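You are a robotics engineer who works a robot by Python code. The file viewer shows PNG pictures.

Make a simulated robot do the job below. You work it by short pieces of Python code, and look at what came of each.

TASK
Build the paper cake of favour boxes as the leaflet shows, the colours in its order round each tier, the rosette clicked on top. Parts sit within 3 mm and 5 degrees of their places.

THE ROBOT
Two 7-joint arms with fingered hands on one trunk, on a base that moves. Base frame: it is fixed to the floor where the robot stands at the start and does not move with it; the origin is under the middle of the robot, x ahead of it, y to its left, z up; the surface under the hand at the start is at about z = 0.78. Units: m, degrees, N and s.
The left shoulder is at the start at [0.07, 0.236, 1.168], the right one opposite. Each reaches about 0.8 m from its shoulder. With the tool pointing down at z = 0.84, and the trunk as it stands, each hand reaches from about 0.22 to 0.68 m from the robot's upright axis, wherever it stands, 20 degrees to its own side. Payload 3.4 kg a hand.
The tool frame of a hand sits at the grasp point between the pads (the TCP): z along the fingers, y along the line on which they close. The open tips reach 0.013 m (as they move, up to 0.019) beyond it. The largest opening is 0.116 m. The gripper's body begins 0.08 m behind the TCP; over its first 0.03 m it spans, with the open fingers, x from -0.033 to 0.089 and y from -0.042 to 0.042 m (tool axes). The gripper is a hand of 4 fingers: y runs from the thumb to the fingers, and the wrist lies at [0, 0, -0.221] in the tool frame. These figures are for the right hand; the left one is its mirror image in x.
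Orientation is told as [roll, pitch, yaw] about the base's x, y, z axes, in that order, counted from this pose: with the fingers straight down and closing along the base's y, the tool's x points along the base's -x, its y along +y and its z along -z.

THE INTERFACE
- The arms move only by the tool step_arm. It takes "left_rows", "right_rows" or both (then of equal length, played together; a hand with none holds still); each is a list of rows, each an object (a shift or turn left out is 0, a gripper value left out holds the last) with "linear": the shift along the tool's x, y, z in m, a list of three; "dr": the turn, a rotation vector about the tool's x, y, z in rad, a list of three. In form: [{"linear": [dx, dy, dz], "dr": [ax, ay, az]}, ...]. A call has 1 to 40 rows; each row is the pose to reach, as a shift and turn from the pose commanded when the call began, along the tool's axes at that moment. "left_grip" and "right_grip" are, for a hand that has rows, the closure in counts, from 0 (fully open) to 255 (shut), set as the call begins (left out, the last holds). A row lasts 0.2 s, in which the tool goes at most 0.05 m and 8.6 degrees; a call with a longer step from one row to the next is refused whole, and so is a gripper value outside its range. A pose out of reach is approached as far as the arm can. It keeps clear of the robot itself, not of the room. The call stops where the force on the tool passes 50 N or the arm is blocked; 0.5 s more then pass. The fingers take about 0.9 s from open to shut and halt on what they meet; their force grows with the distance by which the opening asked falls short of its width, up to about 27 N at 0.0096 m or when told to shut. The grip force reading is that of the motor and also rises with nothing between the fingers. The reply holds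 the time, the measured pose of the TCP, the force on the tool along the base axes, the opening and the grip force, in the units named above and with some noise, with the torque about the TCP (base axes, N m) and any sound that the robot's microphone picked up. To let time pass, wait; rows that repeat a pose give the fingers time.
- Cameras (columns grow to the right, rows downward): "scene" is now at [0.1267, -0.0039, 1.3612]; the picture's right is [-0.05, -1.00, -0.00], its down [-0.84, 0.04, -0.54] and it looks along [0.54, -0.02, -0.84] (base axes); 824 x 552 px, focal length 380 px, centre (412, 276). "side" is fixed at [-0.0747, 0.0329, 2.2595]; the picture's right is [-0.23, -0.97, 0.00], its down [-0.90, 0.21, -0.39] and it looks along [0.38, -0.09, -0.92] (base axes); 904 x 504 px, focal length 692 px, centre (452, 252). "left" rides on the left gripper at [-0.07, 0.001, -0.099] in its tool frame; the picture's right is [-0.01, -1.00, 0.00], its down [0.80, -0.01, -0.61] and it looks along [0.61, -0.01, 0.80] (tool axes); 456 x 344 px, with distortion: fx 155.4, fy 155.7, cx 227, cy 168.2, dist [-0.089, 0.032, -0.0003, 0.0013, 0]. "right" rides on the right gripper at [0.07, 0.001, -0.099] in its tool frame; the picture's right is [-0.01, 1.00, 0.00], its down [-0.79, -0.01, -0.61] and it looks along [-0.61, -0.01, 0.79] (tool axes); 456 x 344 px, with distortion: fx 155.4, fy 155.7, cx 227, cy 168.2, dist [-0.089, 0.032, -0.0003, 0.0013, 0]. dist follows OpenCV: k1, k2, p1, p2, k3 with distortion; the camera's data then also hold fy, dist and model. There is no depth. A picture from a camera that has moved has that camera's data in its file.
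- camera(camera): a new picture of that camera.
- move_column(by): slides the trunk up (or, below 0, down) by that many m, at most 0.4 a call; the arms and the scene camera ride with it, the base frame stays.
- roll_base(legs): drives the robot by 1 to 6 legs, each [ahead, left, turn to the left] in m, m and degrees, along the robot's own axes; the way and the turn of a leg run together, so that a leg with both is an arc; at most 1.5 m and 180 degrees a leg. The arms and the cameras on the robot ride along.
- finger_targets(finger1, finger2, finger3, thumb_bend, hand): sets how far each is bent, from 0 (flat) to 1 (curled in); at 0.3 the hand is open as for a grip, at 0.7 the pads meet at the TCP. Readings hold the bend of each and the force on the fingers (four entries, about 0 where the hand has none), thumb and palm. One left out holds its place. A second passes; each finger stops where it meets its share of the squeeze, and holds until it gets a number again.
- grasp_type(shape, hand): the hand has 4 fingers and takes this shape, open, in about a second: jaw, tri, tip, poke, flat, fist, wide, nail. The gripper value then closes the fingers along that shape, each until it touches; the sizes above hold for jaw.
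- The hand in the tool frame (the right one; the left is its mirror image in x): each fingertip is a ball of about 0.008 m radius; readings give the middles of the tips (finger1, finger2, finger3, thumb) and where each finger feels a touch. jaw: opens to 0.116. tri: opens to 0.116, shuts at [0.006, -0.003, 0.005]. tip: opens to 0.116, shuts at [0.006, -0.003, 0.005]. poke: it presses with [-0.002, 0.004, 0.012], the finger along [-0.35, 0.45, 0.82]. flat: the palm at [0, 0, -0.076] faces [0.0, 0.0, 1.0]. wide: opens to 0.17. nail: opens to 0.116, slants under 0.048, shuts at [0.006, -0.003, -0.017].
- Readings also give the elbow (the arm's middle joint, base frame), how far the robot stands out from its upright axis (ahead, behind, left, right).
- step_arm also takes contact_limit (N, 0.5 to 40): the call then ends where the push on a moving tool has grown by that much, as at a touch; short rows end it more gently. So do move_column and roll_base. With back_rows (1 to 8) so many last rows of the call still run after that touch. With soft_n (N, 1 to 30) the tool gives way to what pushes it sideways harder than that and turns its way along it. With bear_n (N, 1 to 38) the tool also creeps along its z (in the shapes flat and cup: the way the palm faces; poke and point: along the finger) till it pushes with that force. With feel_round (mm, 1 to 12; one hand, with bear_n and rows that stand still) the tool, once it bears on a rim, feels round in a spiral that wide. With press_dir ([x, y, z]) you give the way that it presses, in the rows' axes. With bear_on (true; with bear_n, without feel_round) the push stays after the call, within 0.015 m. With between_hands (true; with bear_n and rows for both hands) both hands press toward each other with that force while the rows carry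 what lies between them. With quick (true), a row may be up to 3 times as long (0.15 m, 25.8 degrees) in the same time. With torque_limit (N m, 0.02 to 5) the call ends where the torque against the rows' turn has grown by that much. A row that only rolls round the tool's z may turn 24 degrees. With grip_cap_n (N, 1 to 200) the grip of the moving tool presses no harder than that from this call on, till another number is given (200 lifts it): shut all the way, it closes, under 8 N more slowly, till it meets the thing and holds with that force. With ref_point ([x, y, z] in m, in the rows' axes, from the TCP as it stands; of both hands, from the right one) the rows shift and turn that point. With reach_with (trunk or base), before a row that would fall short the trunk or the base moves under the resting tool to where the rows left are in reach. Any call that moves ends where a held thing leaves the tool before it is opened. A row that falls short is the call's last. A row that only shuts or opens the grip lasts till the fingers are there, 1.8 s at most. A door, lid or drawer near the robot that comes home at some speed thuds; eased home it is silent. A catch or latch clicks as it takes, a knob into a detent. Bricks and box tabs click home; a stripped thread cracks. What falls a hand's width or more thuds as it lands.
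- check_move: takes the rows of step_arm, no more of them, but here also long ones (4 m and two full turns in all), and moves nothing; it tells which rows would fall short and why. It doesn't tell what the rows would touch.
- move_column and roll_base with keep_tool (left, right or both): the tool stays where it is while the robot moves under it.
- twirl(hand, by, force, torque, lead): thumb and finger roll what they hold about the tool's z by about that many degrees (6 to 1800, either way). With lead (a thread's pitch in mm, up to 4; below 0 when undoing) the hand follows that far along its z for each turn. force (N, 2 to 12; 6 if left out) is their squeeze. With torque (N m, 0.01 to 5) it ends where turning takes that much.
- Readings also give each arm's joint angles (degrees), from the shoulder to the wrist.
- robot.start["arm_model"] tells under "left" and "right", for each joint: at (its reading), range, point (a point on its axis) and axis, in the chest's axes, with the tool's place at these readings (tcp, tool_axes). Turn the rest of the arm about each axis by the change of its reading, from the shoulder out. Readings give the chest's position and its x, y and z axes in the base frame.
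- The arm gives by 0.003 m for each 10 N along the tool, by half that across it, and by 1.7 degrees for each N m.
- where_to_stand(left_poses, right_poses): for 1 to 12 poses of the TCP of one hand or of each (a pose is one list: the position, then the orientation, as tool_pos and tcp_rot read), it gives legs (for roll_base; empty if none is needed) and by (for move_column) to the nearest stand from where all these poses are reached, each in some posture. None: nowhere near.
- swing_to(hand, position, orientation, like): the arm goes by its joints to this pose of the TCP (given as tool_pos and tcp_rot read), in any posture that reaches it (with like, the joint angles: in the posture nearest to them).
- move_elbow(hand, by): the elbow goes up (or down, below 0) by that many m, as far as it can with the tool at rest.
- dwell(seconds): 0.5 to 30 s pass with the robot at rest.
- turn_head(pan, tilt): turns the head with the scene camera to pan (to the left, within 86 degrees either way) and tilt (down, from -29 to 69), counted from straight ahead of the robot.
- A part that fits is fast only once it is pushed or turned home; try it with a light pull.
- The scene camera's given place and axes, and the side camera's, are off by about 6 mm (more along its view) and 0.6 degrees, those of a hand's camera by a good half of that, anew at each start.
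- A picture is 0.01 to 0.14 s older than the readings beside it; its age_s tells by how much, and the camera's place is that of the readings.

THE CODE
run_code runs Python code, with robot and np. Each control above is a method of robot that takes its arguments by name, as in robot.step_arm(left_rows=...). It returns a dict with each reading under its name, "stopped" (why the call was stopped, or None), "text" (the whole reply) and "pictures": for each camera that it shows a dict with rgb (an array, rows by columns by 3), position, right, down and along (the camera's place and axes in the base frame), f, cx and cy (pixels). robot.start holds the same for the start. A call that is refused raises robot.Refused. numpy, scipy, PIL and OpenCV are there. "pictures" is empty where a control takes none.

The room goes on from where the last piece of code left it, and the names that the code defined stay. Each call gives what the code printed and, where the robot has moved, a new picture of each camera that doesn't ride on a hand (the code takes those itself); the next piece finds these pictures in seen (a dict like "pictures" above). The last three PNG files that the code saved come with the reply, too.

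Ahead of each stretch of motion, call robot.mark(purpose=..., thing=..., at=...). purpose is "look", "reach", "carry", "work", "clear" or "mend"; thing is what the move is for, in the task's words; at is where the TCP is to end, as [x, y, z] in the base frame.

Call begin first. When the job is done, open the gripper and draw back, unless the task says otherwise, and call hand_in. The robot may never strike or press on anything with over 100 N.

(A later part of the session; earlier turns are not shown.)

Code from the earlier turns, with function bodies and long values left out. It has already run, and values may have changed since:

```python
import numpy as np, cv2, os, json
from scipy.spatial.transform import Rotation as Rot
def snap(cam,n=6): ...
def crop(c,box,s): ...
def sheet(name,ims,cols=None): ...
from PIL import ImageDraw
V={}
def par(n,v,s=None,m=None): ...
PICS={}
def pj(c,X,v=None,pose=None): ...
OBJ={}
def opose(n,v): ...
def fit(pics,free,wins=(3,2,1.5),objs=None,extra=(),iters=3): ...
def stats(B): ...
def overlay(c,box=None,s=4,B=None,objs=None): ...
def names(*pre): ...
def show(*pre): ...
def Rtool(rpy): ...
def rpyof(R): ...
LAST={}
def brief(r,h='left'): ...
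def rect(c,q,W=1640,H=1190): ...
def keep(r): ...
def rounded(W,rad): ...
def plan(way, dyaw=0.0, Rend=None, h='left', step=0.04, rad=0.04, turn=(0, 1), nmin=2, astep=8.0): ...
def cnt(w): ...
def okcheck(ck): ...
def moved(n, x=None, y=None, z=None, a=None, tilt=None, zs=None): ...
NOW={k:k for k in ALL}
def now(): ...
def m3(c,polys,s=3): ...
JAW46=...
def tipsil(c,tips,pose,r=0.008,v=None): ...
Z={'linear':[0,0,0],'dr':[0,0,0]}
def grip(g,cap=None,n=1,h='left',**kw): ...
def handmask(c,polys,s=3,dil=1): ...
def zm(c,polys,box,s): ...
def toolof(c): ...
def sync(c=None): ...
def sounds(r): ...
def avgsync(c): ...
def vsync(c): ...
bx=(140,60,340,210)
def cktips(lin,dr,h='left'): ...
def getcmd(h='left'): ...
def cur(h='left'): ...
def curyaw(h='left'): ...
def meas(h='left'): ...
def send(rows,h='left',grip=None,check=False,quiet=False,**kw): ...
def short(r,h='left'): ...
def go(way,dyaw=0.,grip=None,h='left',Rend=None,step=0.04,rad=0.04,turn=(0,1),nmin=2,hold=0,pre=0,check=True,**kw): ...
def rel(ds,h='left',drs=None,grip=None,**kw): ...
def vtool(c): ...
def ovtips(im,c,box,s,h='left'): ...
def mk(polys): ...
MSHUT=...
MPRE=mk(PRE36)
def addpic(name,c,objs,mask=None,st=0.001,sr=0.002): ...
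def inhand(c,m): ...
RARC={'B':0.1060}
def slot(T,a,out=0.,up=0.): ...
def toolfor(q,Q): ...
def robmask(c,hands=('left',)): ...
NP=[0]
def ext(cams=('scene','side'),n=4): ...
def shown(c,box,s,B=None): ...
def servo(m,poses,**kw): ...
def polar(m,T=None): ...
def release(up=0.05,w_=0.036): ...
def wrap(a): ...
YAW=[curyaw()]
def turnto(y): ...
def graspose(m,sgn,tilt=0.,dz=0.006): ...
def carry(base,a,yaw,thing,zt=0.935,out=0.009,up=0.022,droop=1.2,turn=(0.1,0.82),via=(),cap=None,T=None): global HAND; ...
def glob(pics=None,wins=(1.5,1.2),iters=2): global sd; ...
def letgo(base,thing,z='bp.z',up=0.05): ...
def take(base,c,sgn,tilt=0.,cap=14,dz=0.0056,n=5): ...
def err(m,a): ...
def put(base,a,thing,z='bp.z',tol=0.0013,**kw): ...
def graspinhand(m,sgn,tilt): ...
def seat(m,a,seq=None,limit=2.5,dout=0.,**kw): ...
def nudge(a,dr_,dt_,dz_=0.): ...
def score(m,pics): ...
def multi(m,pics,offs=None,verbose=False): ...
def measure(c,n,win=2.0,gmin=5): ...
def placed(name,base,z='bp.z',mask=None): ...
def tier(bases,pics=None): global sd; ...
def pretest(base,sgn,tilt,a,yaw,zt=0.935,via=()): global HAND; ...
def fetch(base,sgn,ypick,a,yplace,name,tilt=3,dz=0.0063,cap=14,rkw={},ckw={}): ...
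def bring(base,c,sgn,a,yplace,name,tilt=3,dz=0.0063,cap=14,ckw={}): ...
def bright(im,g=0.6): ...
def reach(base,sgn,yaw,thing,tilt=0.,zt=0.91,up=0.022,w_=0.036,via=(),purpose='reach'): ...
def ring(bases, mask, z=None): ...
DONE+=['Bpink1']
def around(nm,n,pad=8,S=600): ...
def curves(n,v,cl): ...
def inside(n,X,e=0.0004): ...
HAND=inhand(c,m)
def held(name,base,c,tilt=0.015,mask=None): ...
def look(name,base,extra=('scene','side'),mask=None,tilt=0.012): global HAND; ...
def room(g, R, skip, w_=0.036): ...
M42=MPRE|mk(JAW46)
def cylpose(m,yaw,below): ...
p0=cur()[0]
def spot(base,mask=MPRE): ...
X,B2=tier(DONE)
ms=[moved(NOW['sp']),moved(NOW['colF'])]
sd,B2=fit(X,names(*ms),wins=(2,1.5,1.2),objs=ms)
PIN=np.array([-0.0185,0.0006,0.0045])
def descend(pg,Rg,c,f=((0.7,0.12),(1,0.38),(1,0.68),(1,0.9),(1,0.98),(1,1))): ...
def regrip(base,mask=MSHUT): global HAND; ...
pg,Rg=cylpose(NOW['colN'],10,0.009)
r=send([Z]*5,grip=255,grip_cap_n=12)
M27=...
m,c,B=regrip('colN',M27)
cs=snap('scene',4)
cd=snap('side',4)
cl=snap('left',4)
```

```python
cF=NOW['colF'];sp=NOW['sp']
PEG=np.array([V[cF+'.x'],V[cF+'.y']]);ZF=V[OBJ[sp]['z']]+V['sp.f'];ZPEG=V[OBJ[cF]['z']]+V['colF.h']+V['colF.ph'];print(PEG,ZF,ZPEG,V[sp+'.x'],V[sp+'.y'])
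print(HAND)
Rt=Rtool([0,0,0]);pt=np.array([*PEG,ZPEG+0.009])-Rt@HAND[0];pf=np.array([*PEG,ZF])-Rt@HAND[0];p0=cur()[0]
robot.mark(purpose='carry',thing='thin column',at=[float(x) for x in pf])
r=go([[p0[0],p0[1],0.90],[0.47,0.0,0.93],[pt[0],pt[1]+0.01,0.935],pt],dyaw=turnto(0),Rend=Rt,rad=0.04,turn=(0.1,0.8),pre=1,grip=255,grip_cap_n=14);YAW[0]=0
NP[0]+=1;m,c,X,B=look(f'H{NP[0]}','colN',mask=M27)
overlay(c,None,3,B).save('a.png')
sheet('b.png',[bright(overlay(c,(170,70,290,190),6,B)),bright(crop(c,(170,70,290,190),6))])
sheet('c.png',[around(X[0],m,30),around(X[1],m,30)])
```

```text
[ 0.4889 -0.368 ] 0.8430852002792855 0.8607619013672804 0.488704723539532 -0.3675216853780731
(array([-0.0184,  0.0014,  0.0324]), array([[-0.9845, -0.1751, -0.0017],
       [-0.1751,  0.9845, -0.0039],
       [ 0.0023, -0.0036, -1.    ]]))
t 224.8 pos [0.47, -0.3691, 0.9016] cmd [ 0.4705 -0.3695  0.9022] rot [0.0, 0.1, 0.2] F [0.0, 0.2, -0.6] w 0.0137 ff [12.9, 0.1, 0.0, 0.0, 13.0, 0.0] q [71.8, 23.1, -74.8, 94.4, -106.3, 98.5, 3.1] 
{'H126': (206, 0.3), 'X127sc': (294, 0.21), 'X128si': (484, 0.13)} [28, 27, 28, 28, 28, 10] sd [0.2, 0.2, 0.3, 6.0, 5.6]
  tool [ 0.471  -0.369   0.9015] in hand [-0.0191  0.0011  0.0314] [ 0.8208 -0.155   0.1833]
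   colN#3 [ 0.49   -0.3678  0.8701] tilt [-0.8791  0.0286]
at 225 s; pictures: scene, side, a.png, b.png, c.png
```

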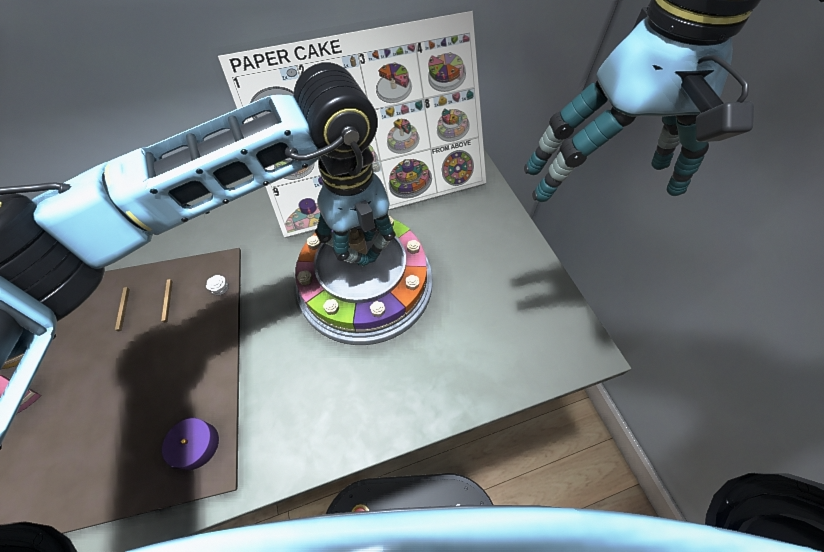

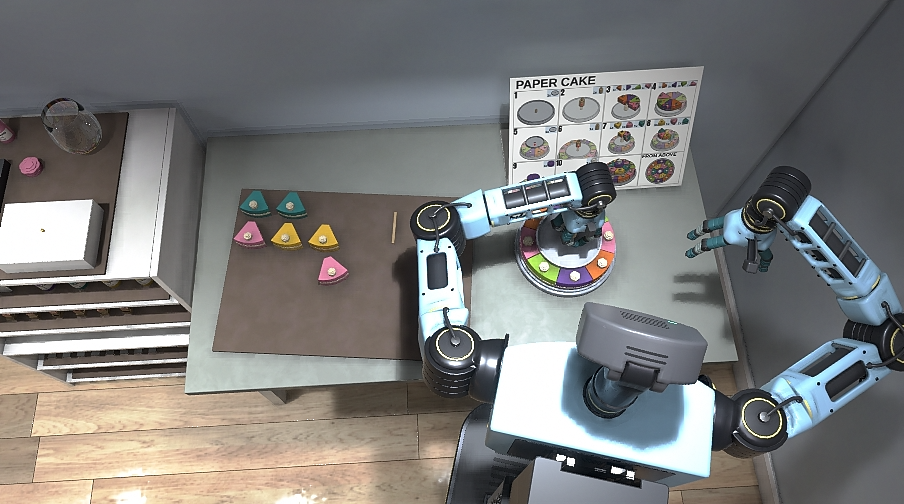

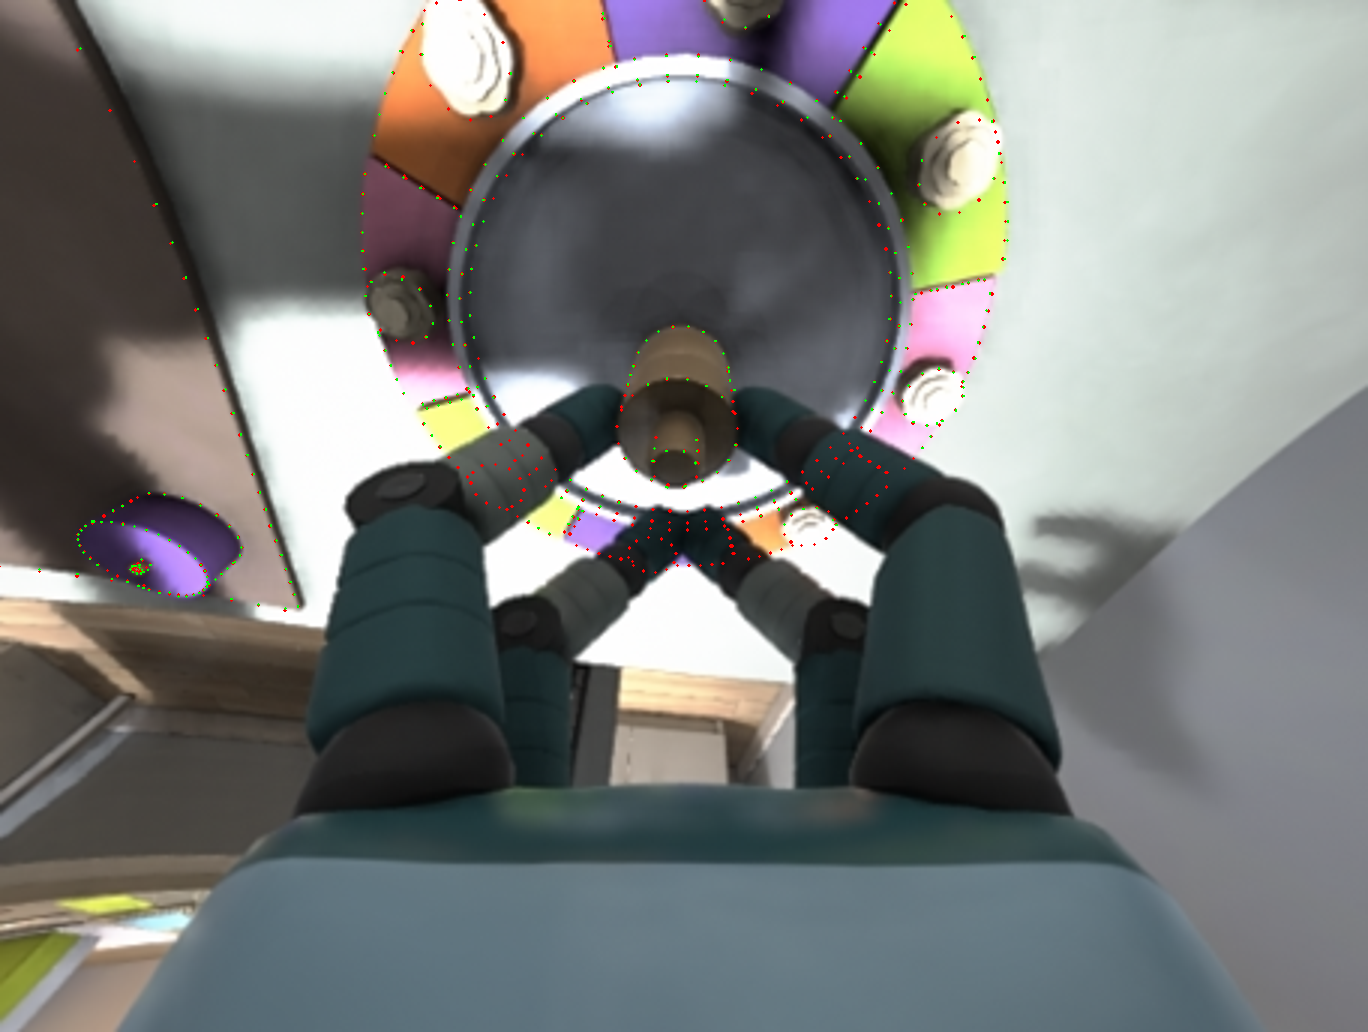

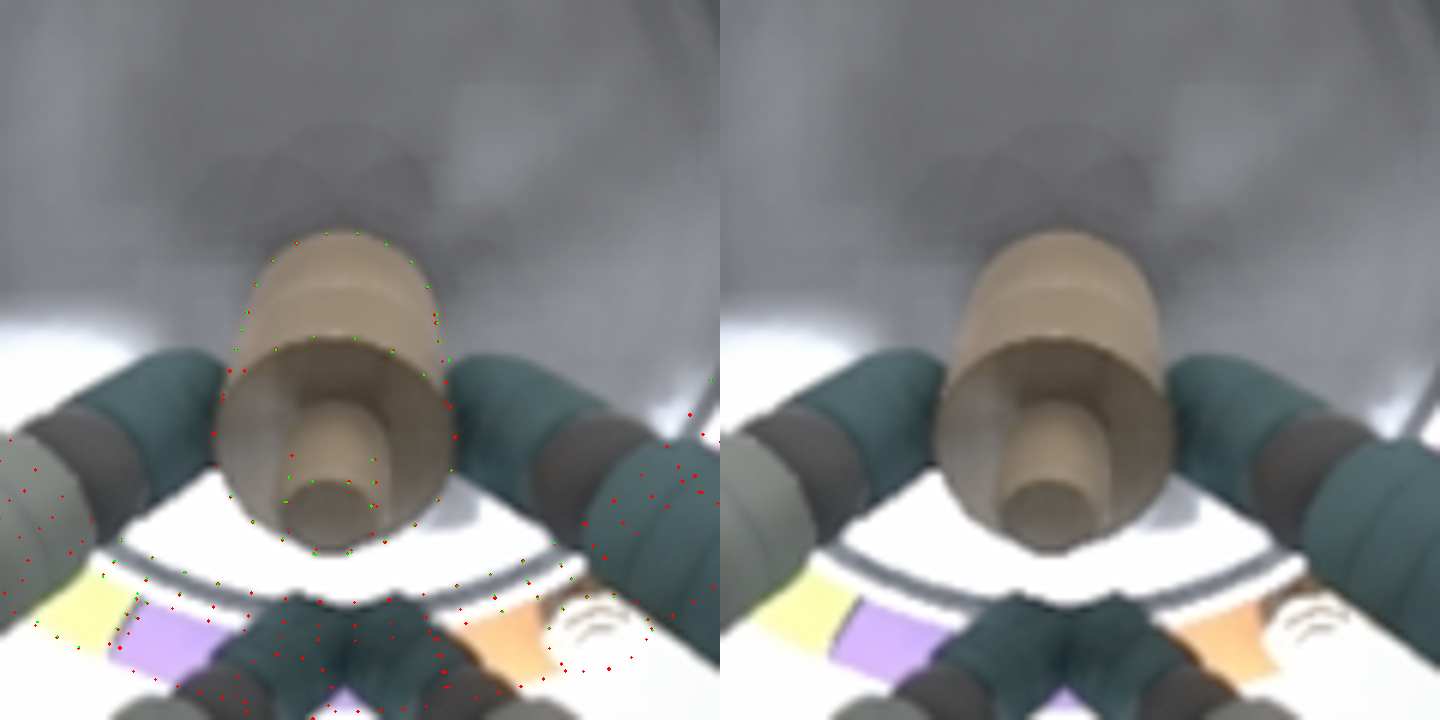

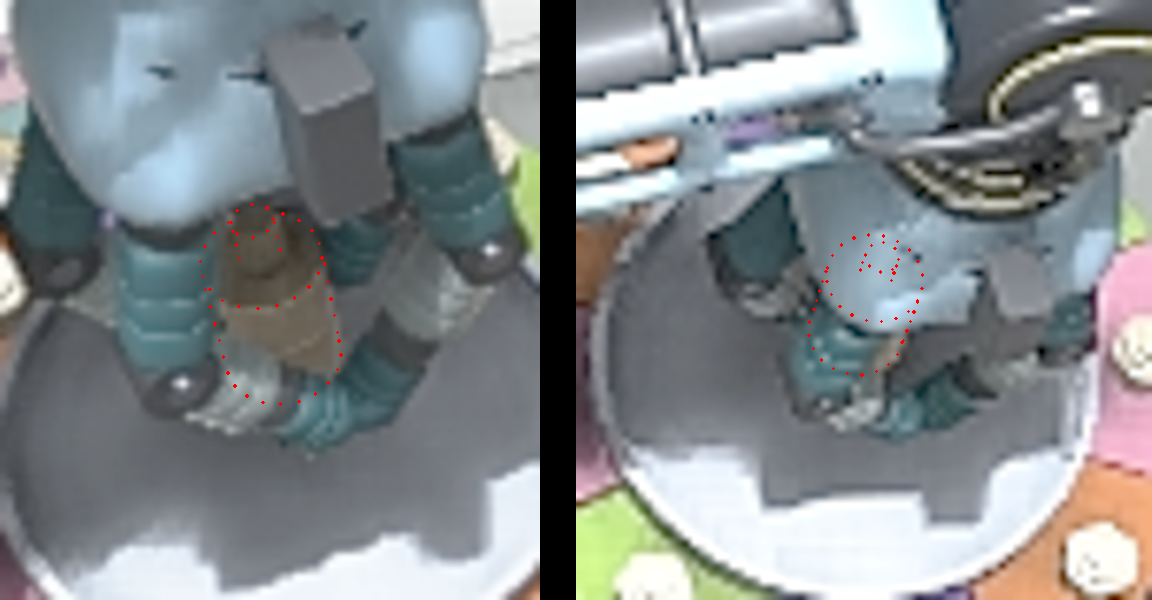

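```python
PC=np.array([0.4888,-0.3678])
zs=[0.867,0.8635,0.8605,0.858,0.855,0.851,0.847,0.8445,0.8430,0.8418]
I=Rot.from_rotvec([np.radians(-0.3),0,0]).as_matrix()
r=servo(m,[(np.array([*PC,z]),I) for z in zs],contact_limit=3.5)
print(sounds(r))
NP[0]+=1;m,c,X,B=look(f'H{NP[0]}','colN',mask=M27)
overlay(c,None,3,B).save('a.png')
sheet('b.png',[bright(overlay(c,(170,70,290,190),6,B)),bright(crop(c,(170,70,290,190),6))])
```

```text
t 227.3 pos [0.4705, -0.3695, 0.8741] cmd [ 0.4692 -0.3698  0.8739] rot [0.3, -0.1, 0.3] F [0.0, -0.3, 1.1] w 0.0134 ff [13.4, 0.0, 0.0, 0.0, 13.2, 0.0] q [69.7, 22.7, -76.9, 93.2, -108.6, 96.0, 2.7] 
[]
{'H129': (189, 0.27), 'X130sc': (295, 0.19), 'X131si': (472, 0.13)} [23, 22, 23, 22, 22, 5] sd [0.4, 0.3, 0.4, 6.8, 7.2]
  tool [ 0.4703 -0.3693  0.8745] in hand [-0.0193  0.0008  0.0307] [ 0.1268 -0.0983  0.1743]
   colN#4 [ 0.4896 -0.3682  0.8438] tilt [ 0.3121 -0.0947]
at 227 s; pictures: scene, side, a.png, b.png
```

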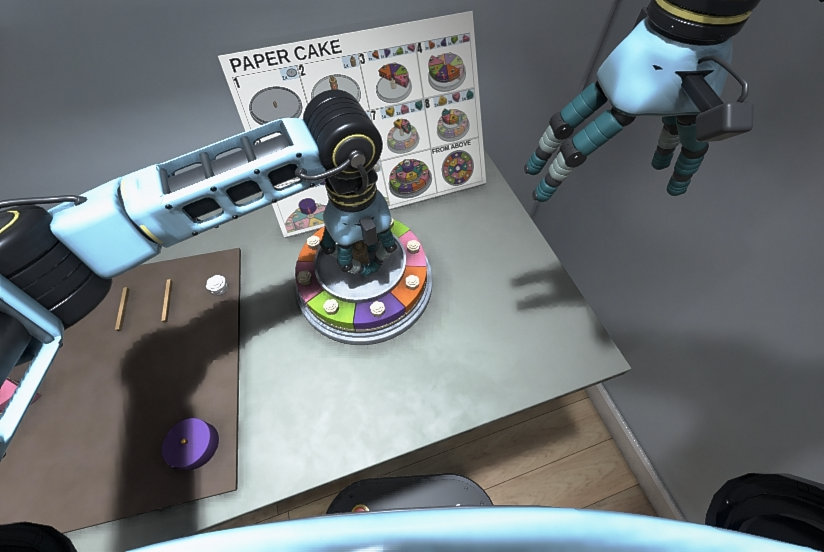

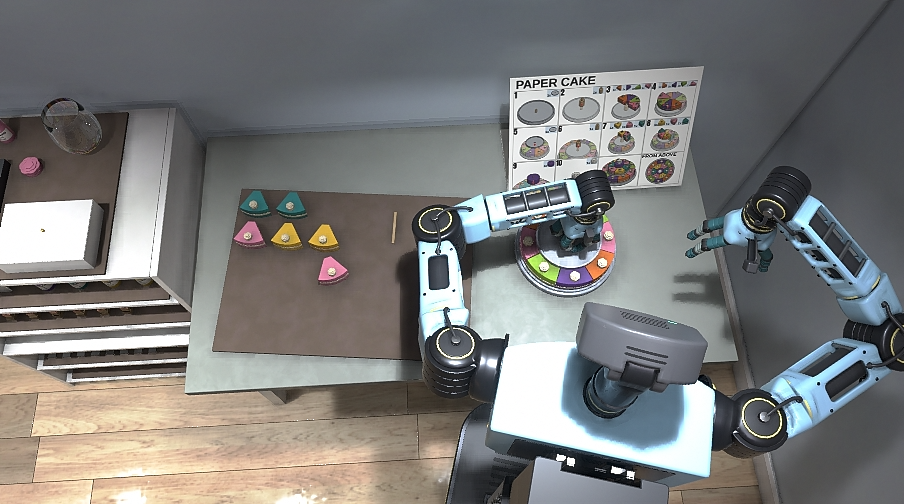

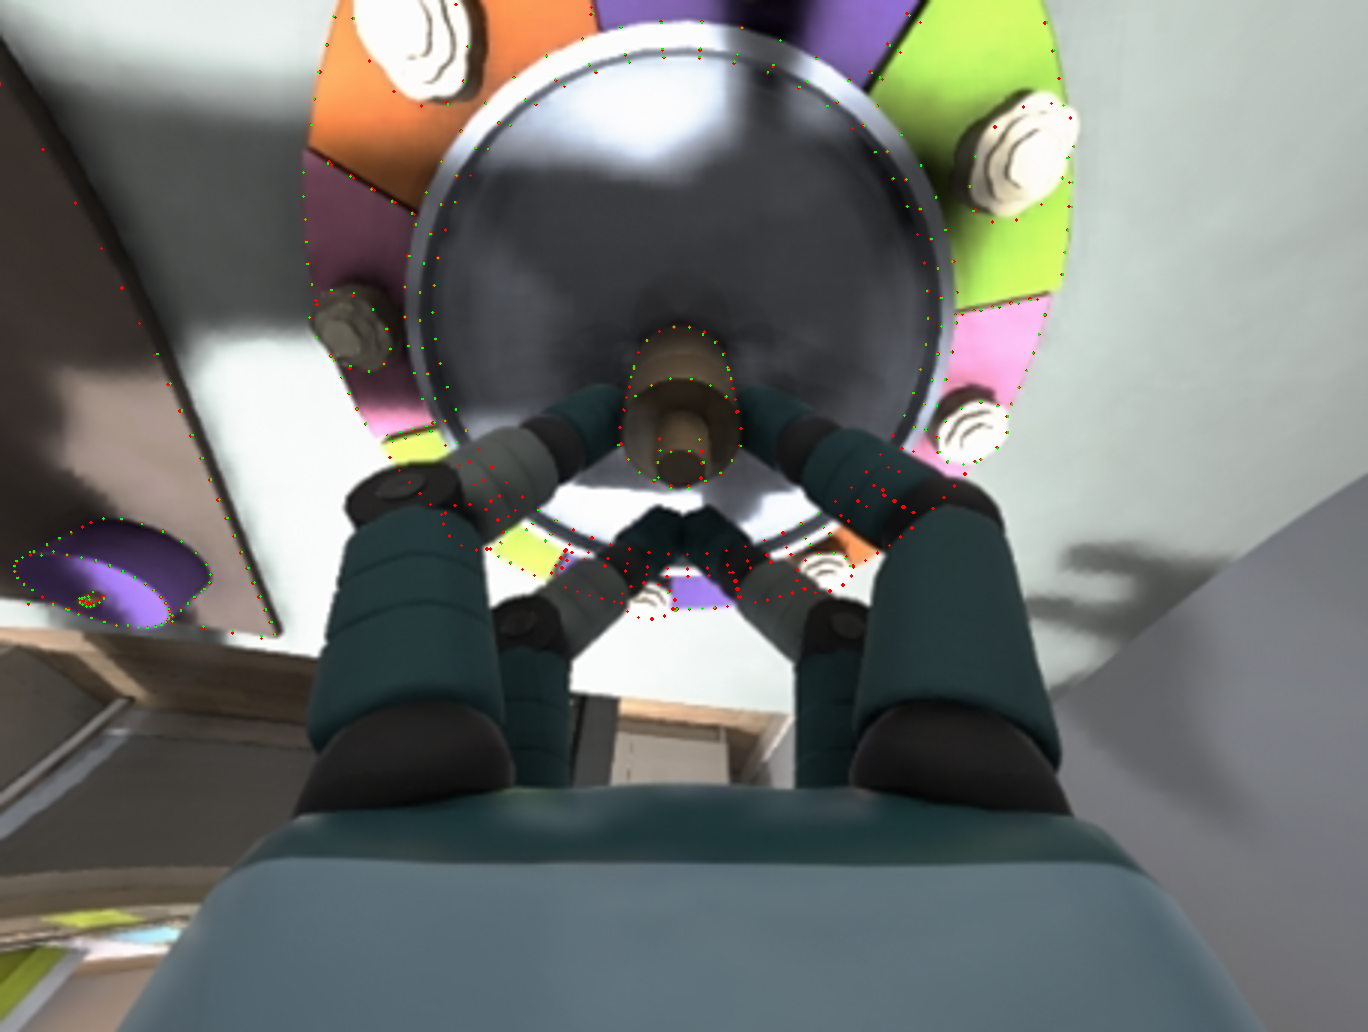

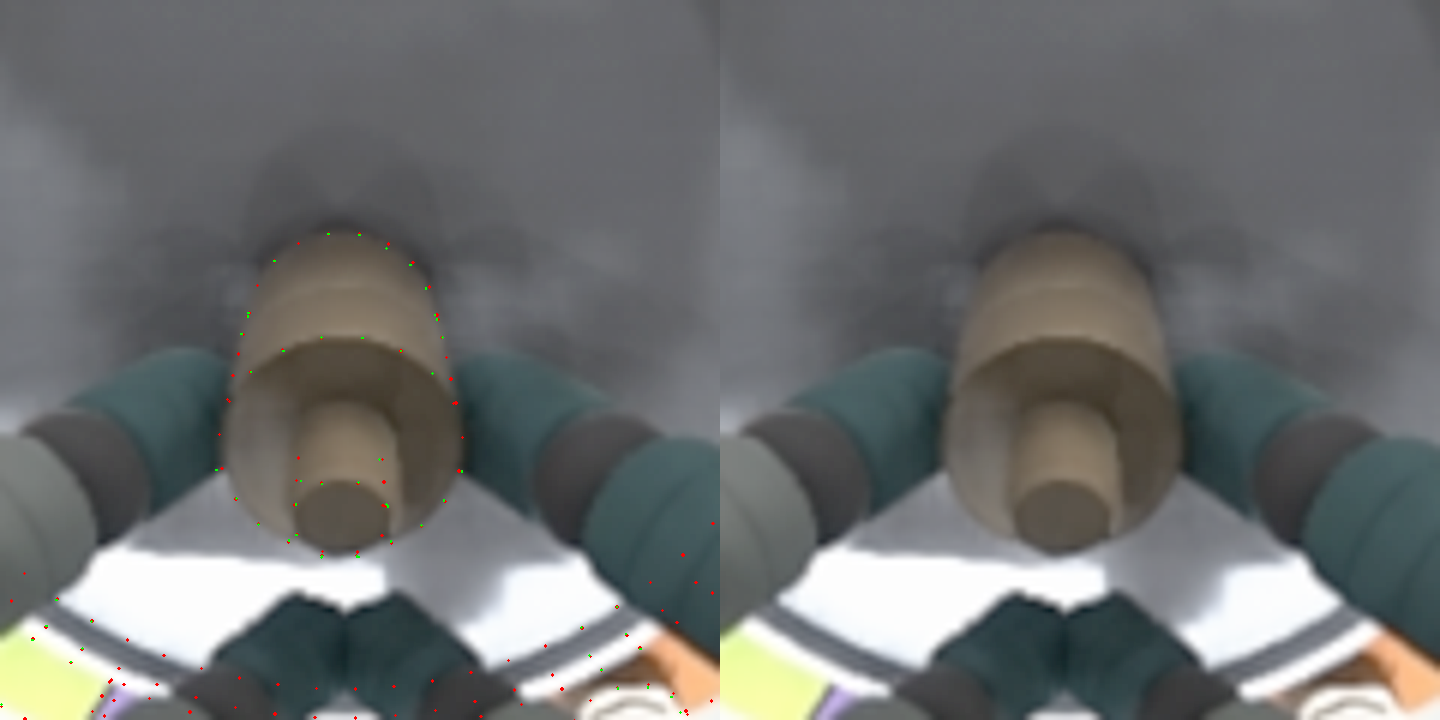

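```python
p=cur()[0];robot.mark(purpose='work',thing='thin column',at=[float(p[0]),float(p[1]),float(p[2]-0.001)])
r=rel([[0,0,-0.0007],[0,0,-0.0014],[0,0,-0.002]],contact_limit=4);print(sounds(r))
```

```text
t 228.2 pos [0.4704, -0.3697, 0.8736] cmd [ 0.4692 -0.3698  0.8719] rot [0.3, -0.3, 0.3] F [0.3, -0.4, 3.2] w 0.0134 ff [13.9, 0.1, 0.1, 0.0, 13.4, 0.1] q [69.7, 22.7, -77.0, 93.1, -108.7, 95.9, 2.7] 
[]
at 228 s; pictures: scene, side
```

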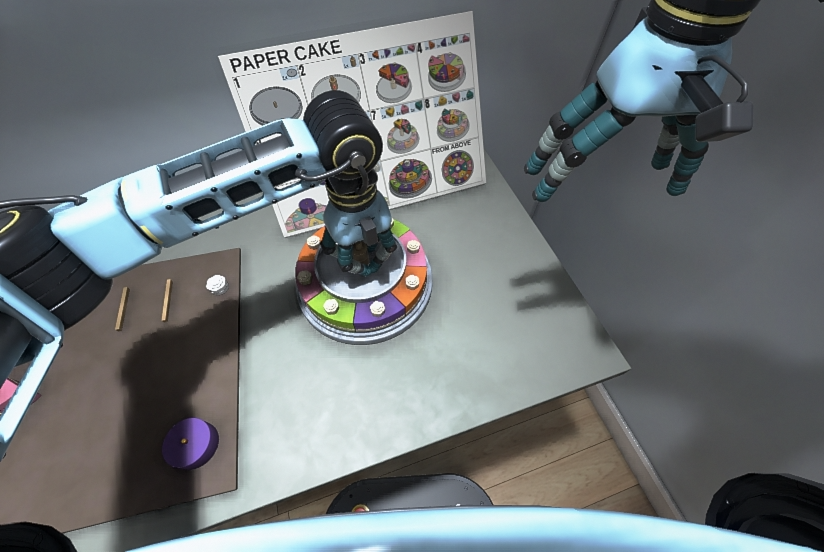

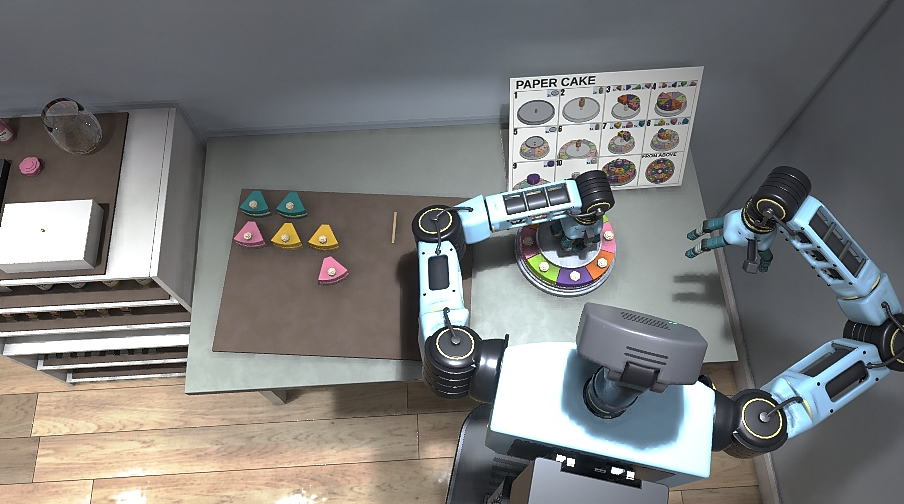

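```python
p=cur()[0];robot.mark(purpose='clear',thing='thin column',at=[float(p[0]),float(p[1]),float(p[2]+0.055)])
r=rel([[0.0005,0,z] for z in [0.001,0.0015,0.003,0.011,0.028,0.046,0.055]],grip=cnt(0.042))
NP[0]+=1;m,c,X,B=placed(f'H{NP[0]}','colN',z=0.8428,mask=M42)
print(m,opose(m,V)[0])
overlay(c,None,3,B).save('a.png')
sheet('b.png',[around(X[0],m,30),around(X[1],m,30)])
```

```text
t 230.2 pos [0.4697, -0.37, 0.9272] cmd [ 0.4697 -0.3698  0.9269] rot [0.4, 0.0, 0.2] F [0.7, 0.2, -0.4] w 0.041 ff [0.1, 0.0, 0.0, 0.0, 0.1, 0.0] q [74.4, 22.5, -73.5, 94.6, -104.0, 101.5, 4.0] 
{'H132': (251, 0.27), 'X133sc': (314, 0.2), 'X134si': (502, 0.13)}
colN#5 [ 0.4894 -0.3682  0.8431]
at 230 s; pictures: scene, side, a.png, b.png
```

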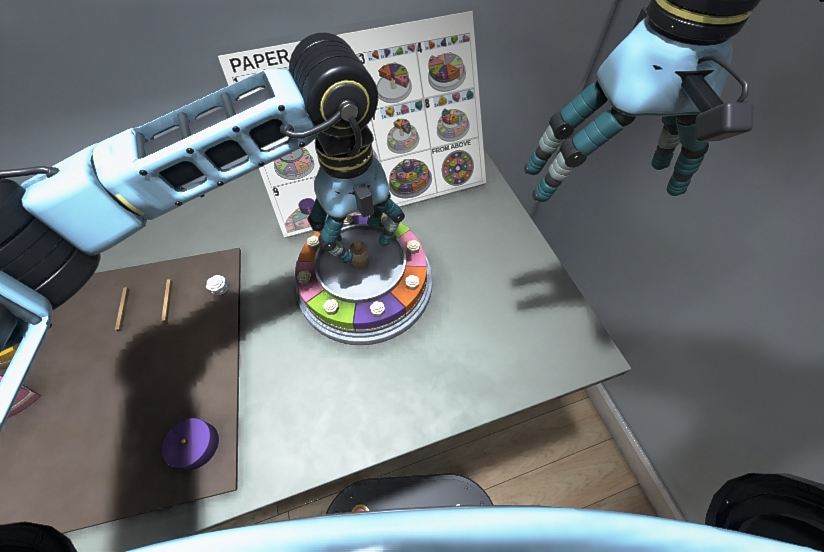

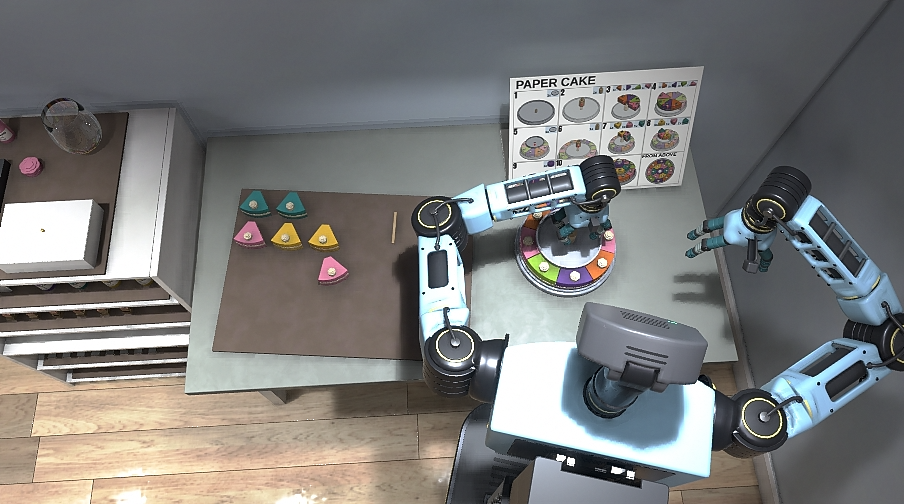

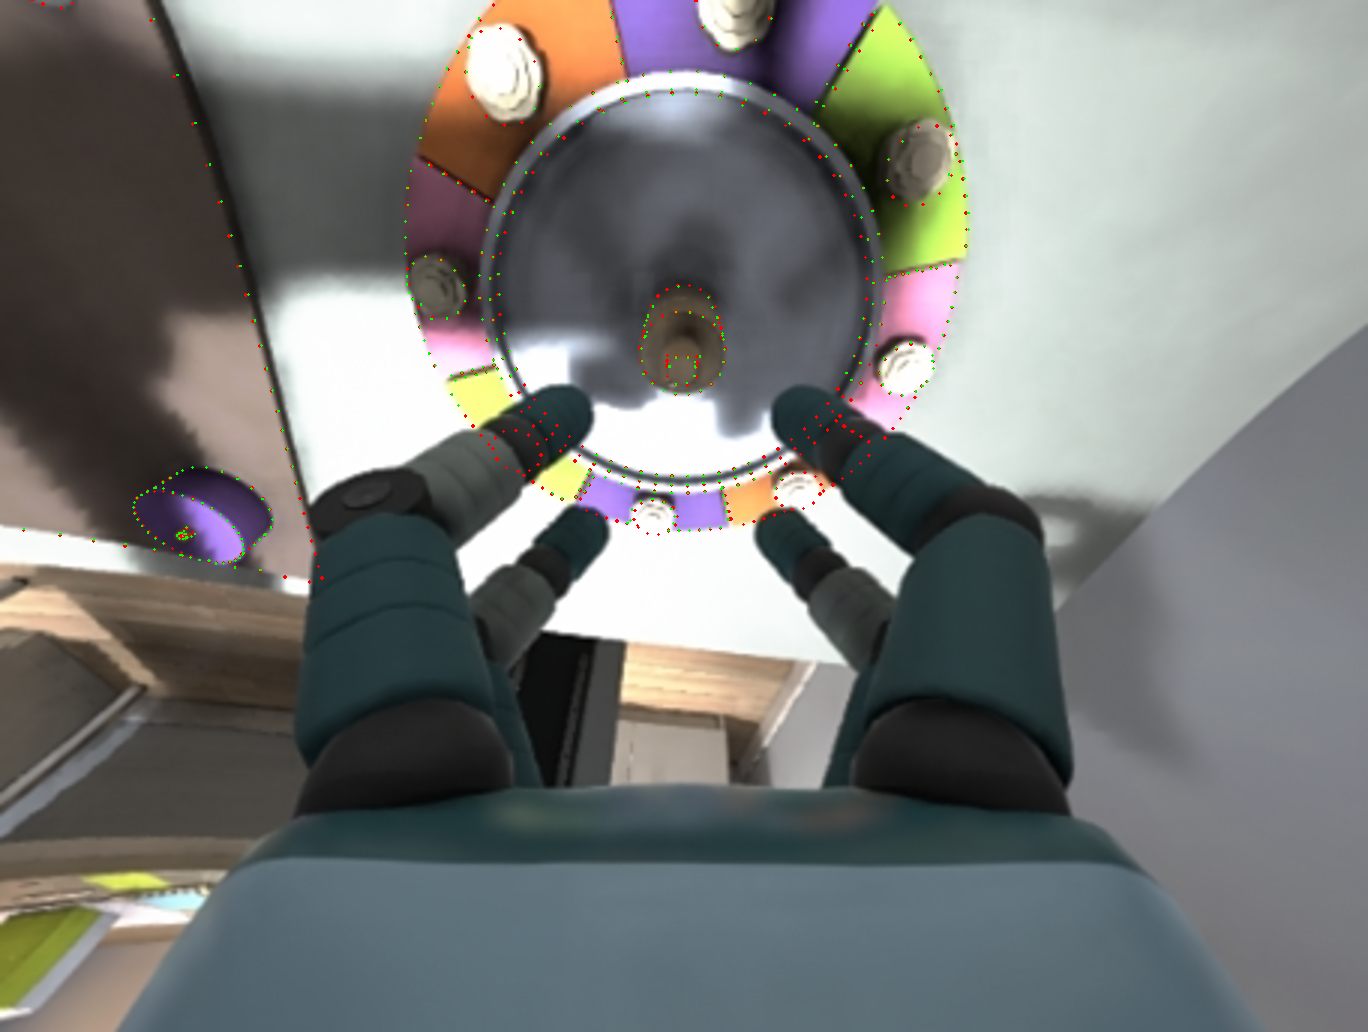

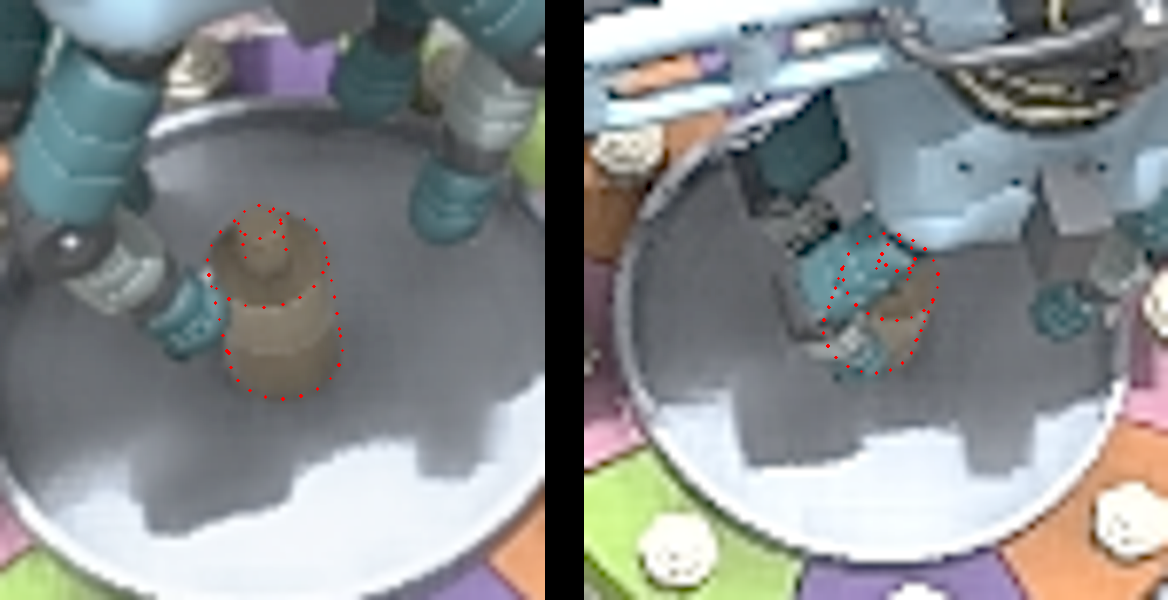

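```python
old=NOW['sp'];print(names(old),{k:V[k] for k in names(old)})
pics=[c['name']]+X
m=moved(old)
for p in pics: PICS[p]['objs']=now()
sd,B=fit(pics,names(m,NOW['colN'],*pics),wins=(1.5,1.2),iters=2);print(stats(B),{k:round(V[k],4) for k in names(m,NOW['colN'])},OBJ[m])
par('spf.z',0.8430,0.0003);RARC['S']=0.0686
def carryS(base,a,yaw,thing,z0=0.905,zt=0.965,out=0.009,up=0.022,droop=0.3,turn=(0.1,0.8),via=(),dry=False):
    global HAND
    T='S';p0=cur()[0]
    g=np.array([0,0,0.04]);Rd=Rot.from_rotvec([0,-np.radians(droop),0]).as_matrix()
    if not dry: HAND=(HAND[0]+HAND[1]@(g-Rd@g),HAND[1]@Rd)
    pt,Rt=toolfor(*slot(T,a,out,up));ph=toolfor(*slot(T,a,out+0.004,up))[0];pf=toolfor(*slot(T,a))[0]
    y=yaw+wrap(rpyof(Rt)[2]-yaw);d=ph[:2]-p0[:2];d/=np.linalg.norm(d)
    way=[[p0[0],p0[1],z0],*via,[*(ph[:2]-d*0.2),zt],[ph[0],ph[1],zt],[ph[0],ph[1],pt[2]+0.022],pt]
    if dry:
        rows=plan(way+[pf],turnto(y),Rt,turn=turn);ck=robot.check_move(left_rows=rows);print(len(rows),ck['text'].split('\n')[0][:400]);return okcheck(ck)
    robot.mark(purpose='carry',thing=thing,at=[float(x) for x in pf])
    r=go(way,dyaw=turnto(y),Rend=Rt,rad=0.035,turn=turn);YAW[0]=y
    NP[0]+=1
    return look(f'H{NP[0]}',base)
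def reachS(base,sgn,yaw,thing,tilt=3,zt=0.945,z1=0.90,up=0.022,w_=0.036,via=(),dry=False):
    m=NOW[base];pg,R=graspose(m,sgn,tilt);p0=cur()[0]
    y=yaw+wrap(np.degrees(V[m+'.a'])+sgn*90-yaw);d=pg[:2]-p0[:2];d/=np.linalg.norm(d)
    way=[[*(p0[:2]+d*0.04),max(zt,p0[2])],*via,[*(pg[:2]-d*0.01),z1],pg+[0,0,up]]
    if dry:
        rows=plan(way+[pg],turnto(y),R,rad=0.05,step=0.045,turn=(0,0.88));ck=robot.check_move(left_rows=rows);print(len(rows),ck['text'].split('\n')[0][:600]);return okcheck(ck)
    robot.mark(purpose='reach',thing=thing,at=[float(x) for x in pg])
    r=go(way,dyaw=turnto(y),Rend=R,rad=0.05,step=0.045,turn=(0,0.92),grip=cnt(w_));YAW[0]=y
    return spot(base)
DG=-115/90
for b in ['Syellow1','Syellow2','Spink1','Spink2','Steal1','Steal2']:
    m=NOW[b];pg,R=graspose(m,DG,3,0.0066);print(b,opose(m,V)[0],round(np.degrees(V[m+'.a']),1),room(pg+R@PIN,R,[m]))
print(reachS('Syellow1',DG,50,'',dry=True))
```

```text
['sp#7.x', 'sp#7.y'] {'sp#7.x': np.float64(0.488704723539532), 'sp#7.y': np.float64(-0.3675216853780731)}
{'H132': (252, 0.25), 'X133sc': (313, 0.21), 'X134si': (502, 0.14)} {'colN#5.x': np.float64(0.4893), 'colN#5.y': np.float64(-0.3683), 'colN#5.z': np.float64(0.8431), 'sp#8.x': np.float64(0.4886), 'sp#8.y': np.float64(-0.3676)} {'typ': 'sp', 'z': 'sp#6.z'}
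Syellow1 [0.6157 0.1709 0.788 ] 164.5 0.006
Syellow2 [0.6386 0.2529 0.788 ] 164.4 0.01
Spink1 [0.5331 0.1637 0.788 ] 186.7 0.022
Spink2 [0.6614 0.3348 0.788 ] 164.5 0.01
Steal1 [0.7157 0.2315 0.788 ] 164.6 0.012
Steal2 [0.7384 0.3134 0.788 ] 164.6 0.01
15 every row is in reach
True
at 230 s; pictures: scene, side
```

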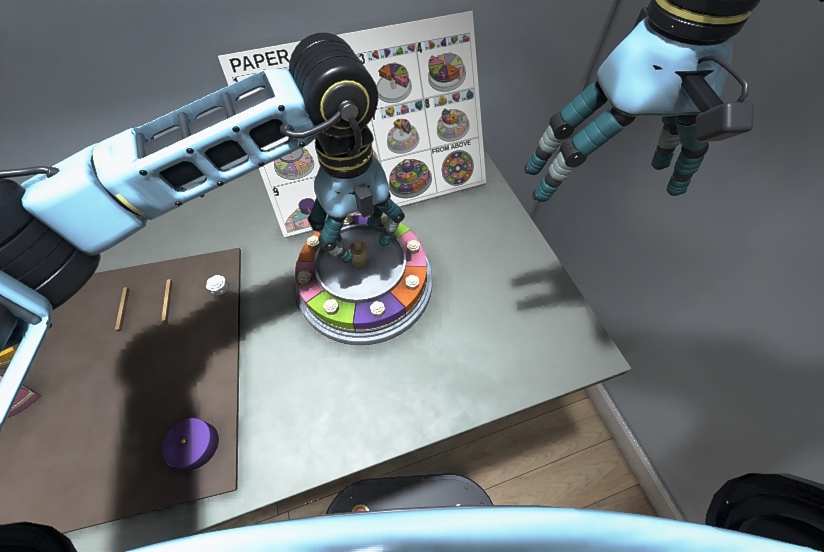

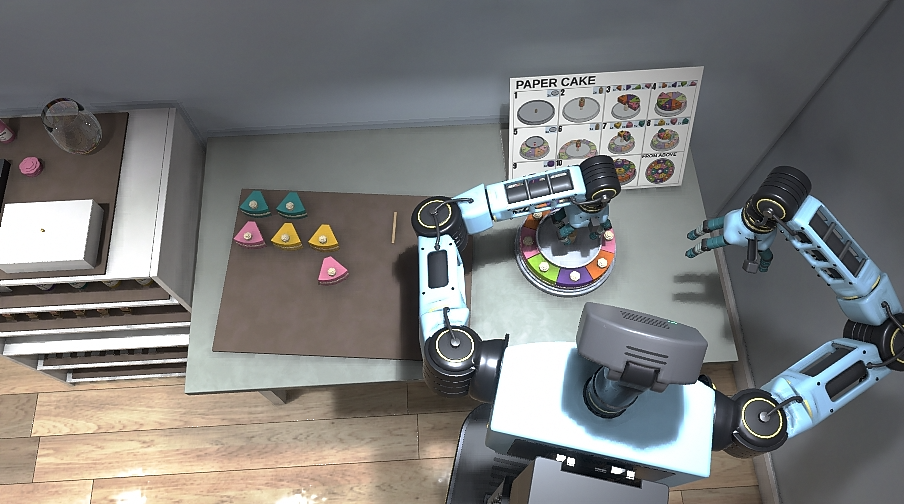

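```python
m,c,B=reachS('Syellow1',DG,50,'small yellow wedge')
overlay(c,None,3,B).save('a.png')
```

```text
t 234.5 pos [0.6055, 0.1568, 0.8604] cmd [0.6044 0.1566 0.8608] rot [-0.1, 3.0, 49.4] F [-0.3, 0.4, 0.1] w 0.0367 ff [0.1, 0.0, 0.0, 0.0, 0.0, 0.0] q [55.5, 94.3, -71.6, 84.3, -83.1, 75.4, -26.4] 
{'H135': (103, 0.14)} points on it 55 moved by [-0.0, -0.3, -2.9] tool-cmd [ 1.7321 -0.4851  0.8555]
at 235 s; pictures: scene, side, a.png
```

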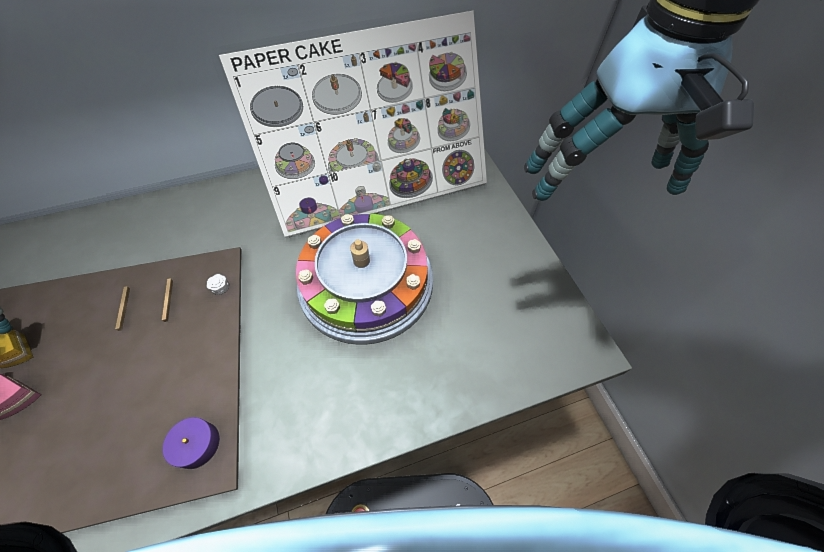

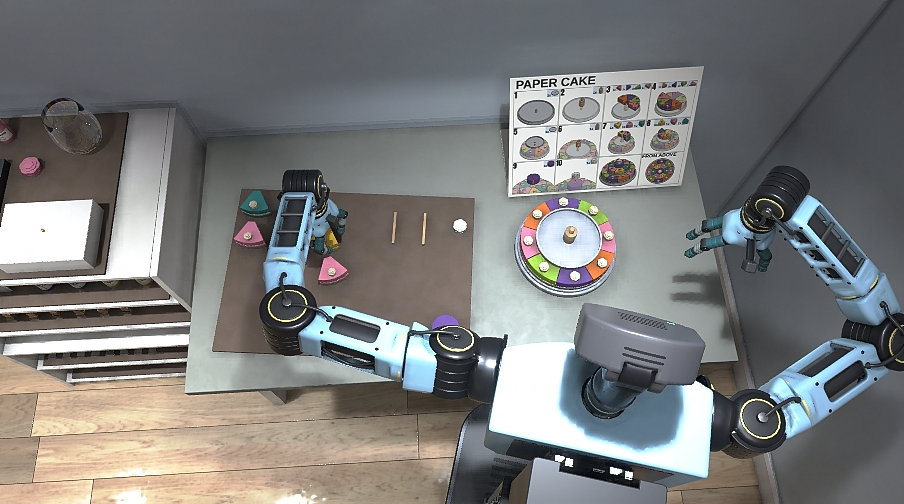

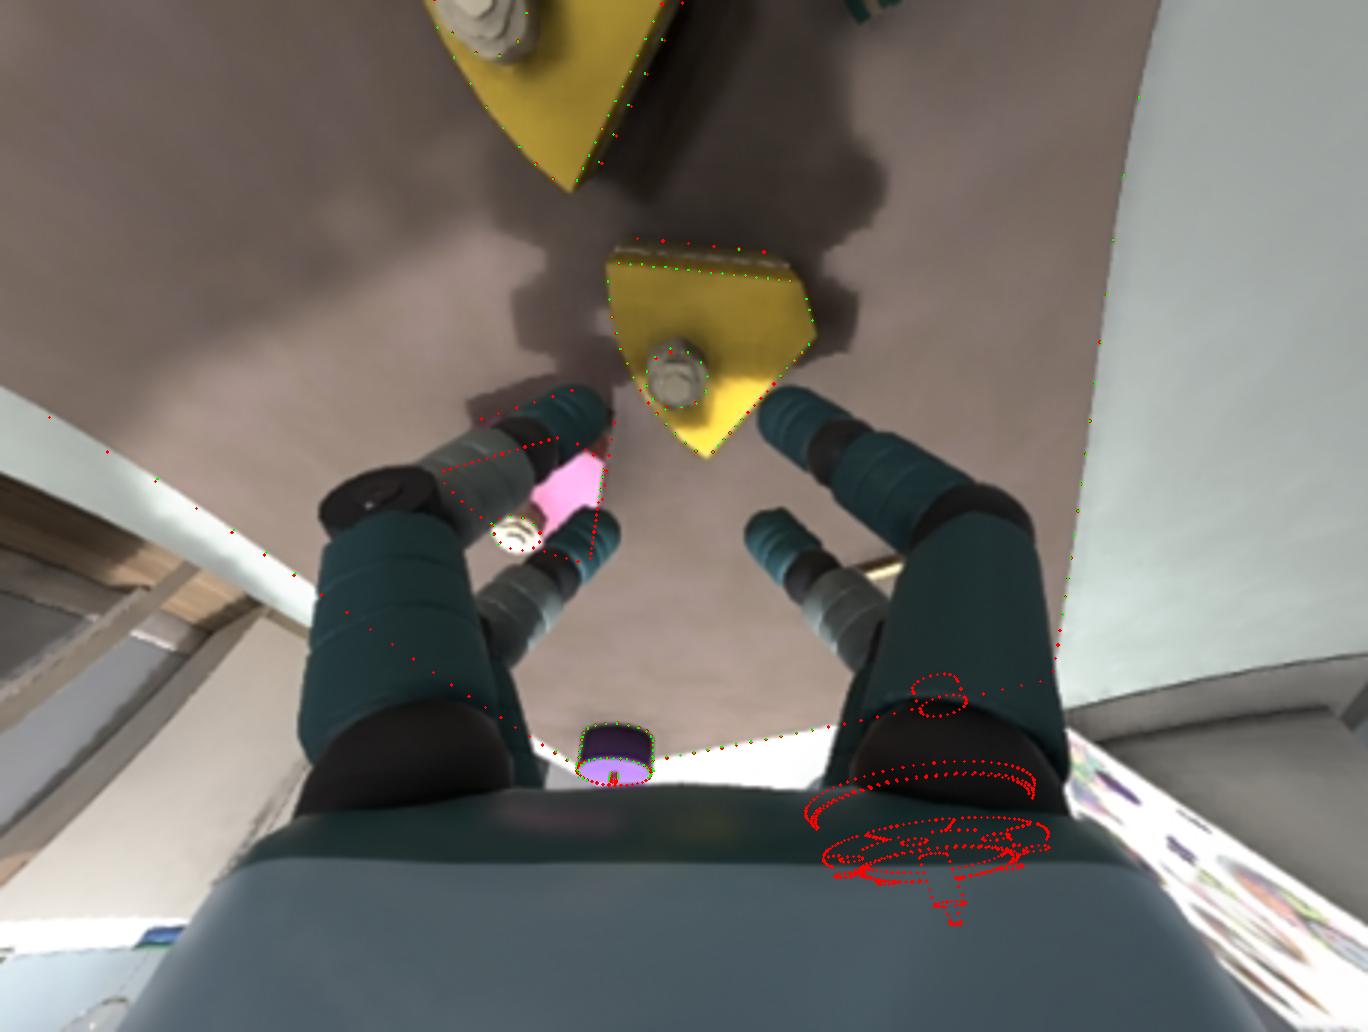

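```python
def knobviews(T,k=6):
    out=[]
    for nm,c_ in PICS.items():
        if not nm.startswith('H') or c_['mask'] is None: continue
        for o in c_['objs']:
            if OBJ[o]['typ']!=T: continue
            q,Q=opose(o,V);P=q+Q@[0,0,V[T+'.h']+0.007];d=P-c_['position'];L=np.linalg.norm(d)
            if d@c_['along']/L<0.6: continue
            u=pj(c_,P[None])[0]
            if not(20<u[0]<436 and 20<u[1]<324) or c_['mask'][int(u[1])-8:int(u[1])+8,int(u[0])-8:int(u[0])+8].any(): continue
            el=np.degrees(np.arcsin(-d[2]/L));out.append((np.cos(np.radians(el))/L,nm,o,u,L,el))
    out.sort(key=lambda x:-x[0]);return out[:k]
ims=[]
for T in 'BS':
    for s_,nm,o,u,L,el in knobviews(T,5):
        c_=PICS[nm];R_=int(0.022/L*155)+1;box=(int(u[0])-R_,int(u[1])-R_,int(u[0])+R_,int(u[1])+R_);s=380/(2*R_);im=crop(c_,box,s);d=ImageDraw.Draw(im);q,Q=opose(o,V)
        for z in(0,0.005,0.010,0.015,0.02):
            w=(pj(c_,(q+Q@[0,0,V[T+'.h']+z])[None])[0]-box[:2])*s;d.ellipse([w[0]-2,w[1]-2,w[0]+2,w[1]+2],fill=(255,0,0))
        d.text((3,3),f'{nm} {o} L{L:.2f} el{el:.0f}',fill=(0,0,255));ims.append(im)
sheet('a.png',ims,5)
HAND=graspinhand(NOW['Syellow1'],DG,3);print(carryS('Syellow1',21,-94,'',dry=True))
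```

```text
24 every row is in reach
True
at 235 s; pictures: scene, side, a.png
```

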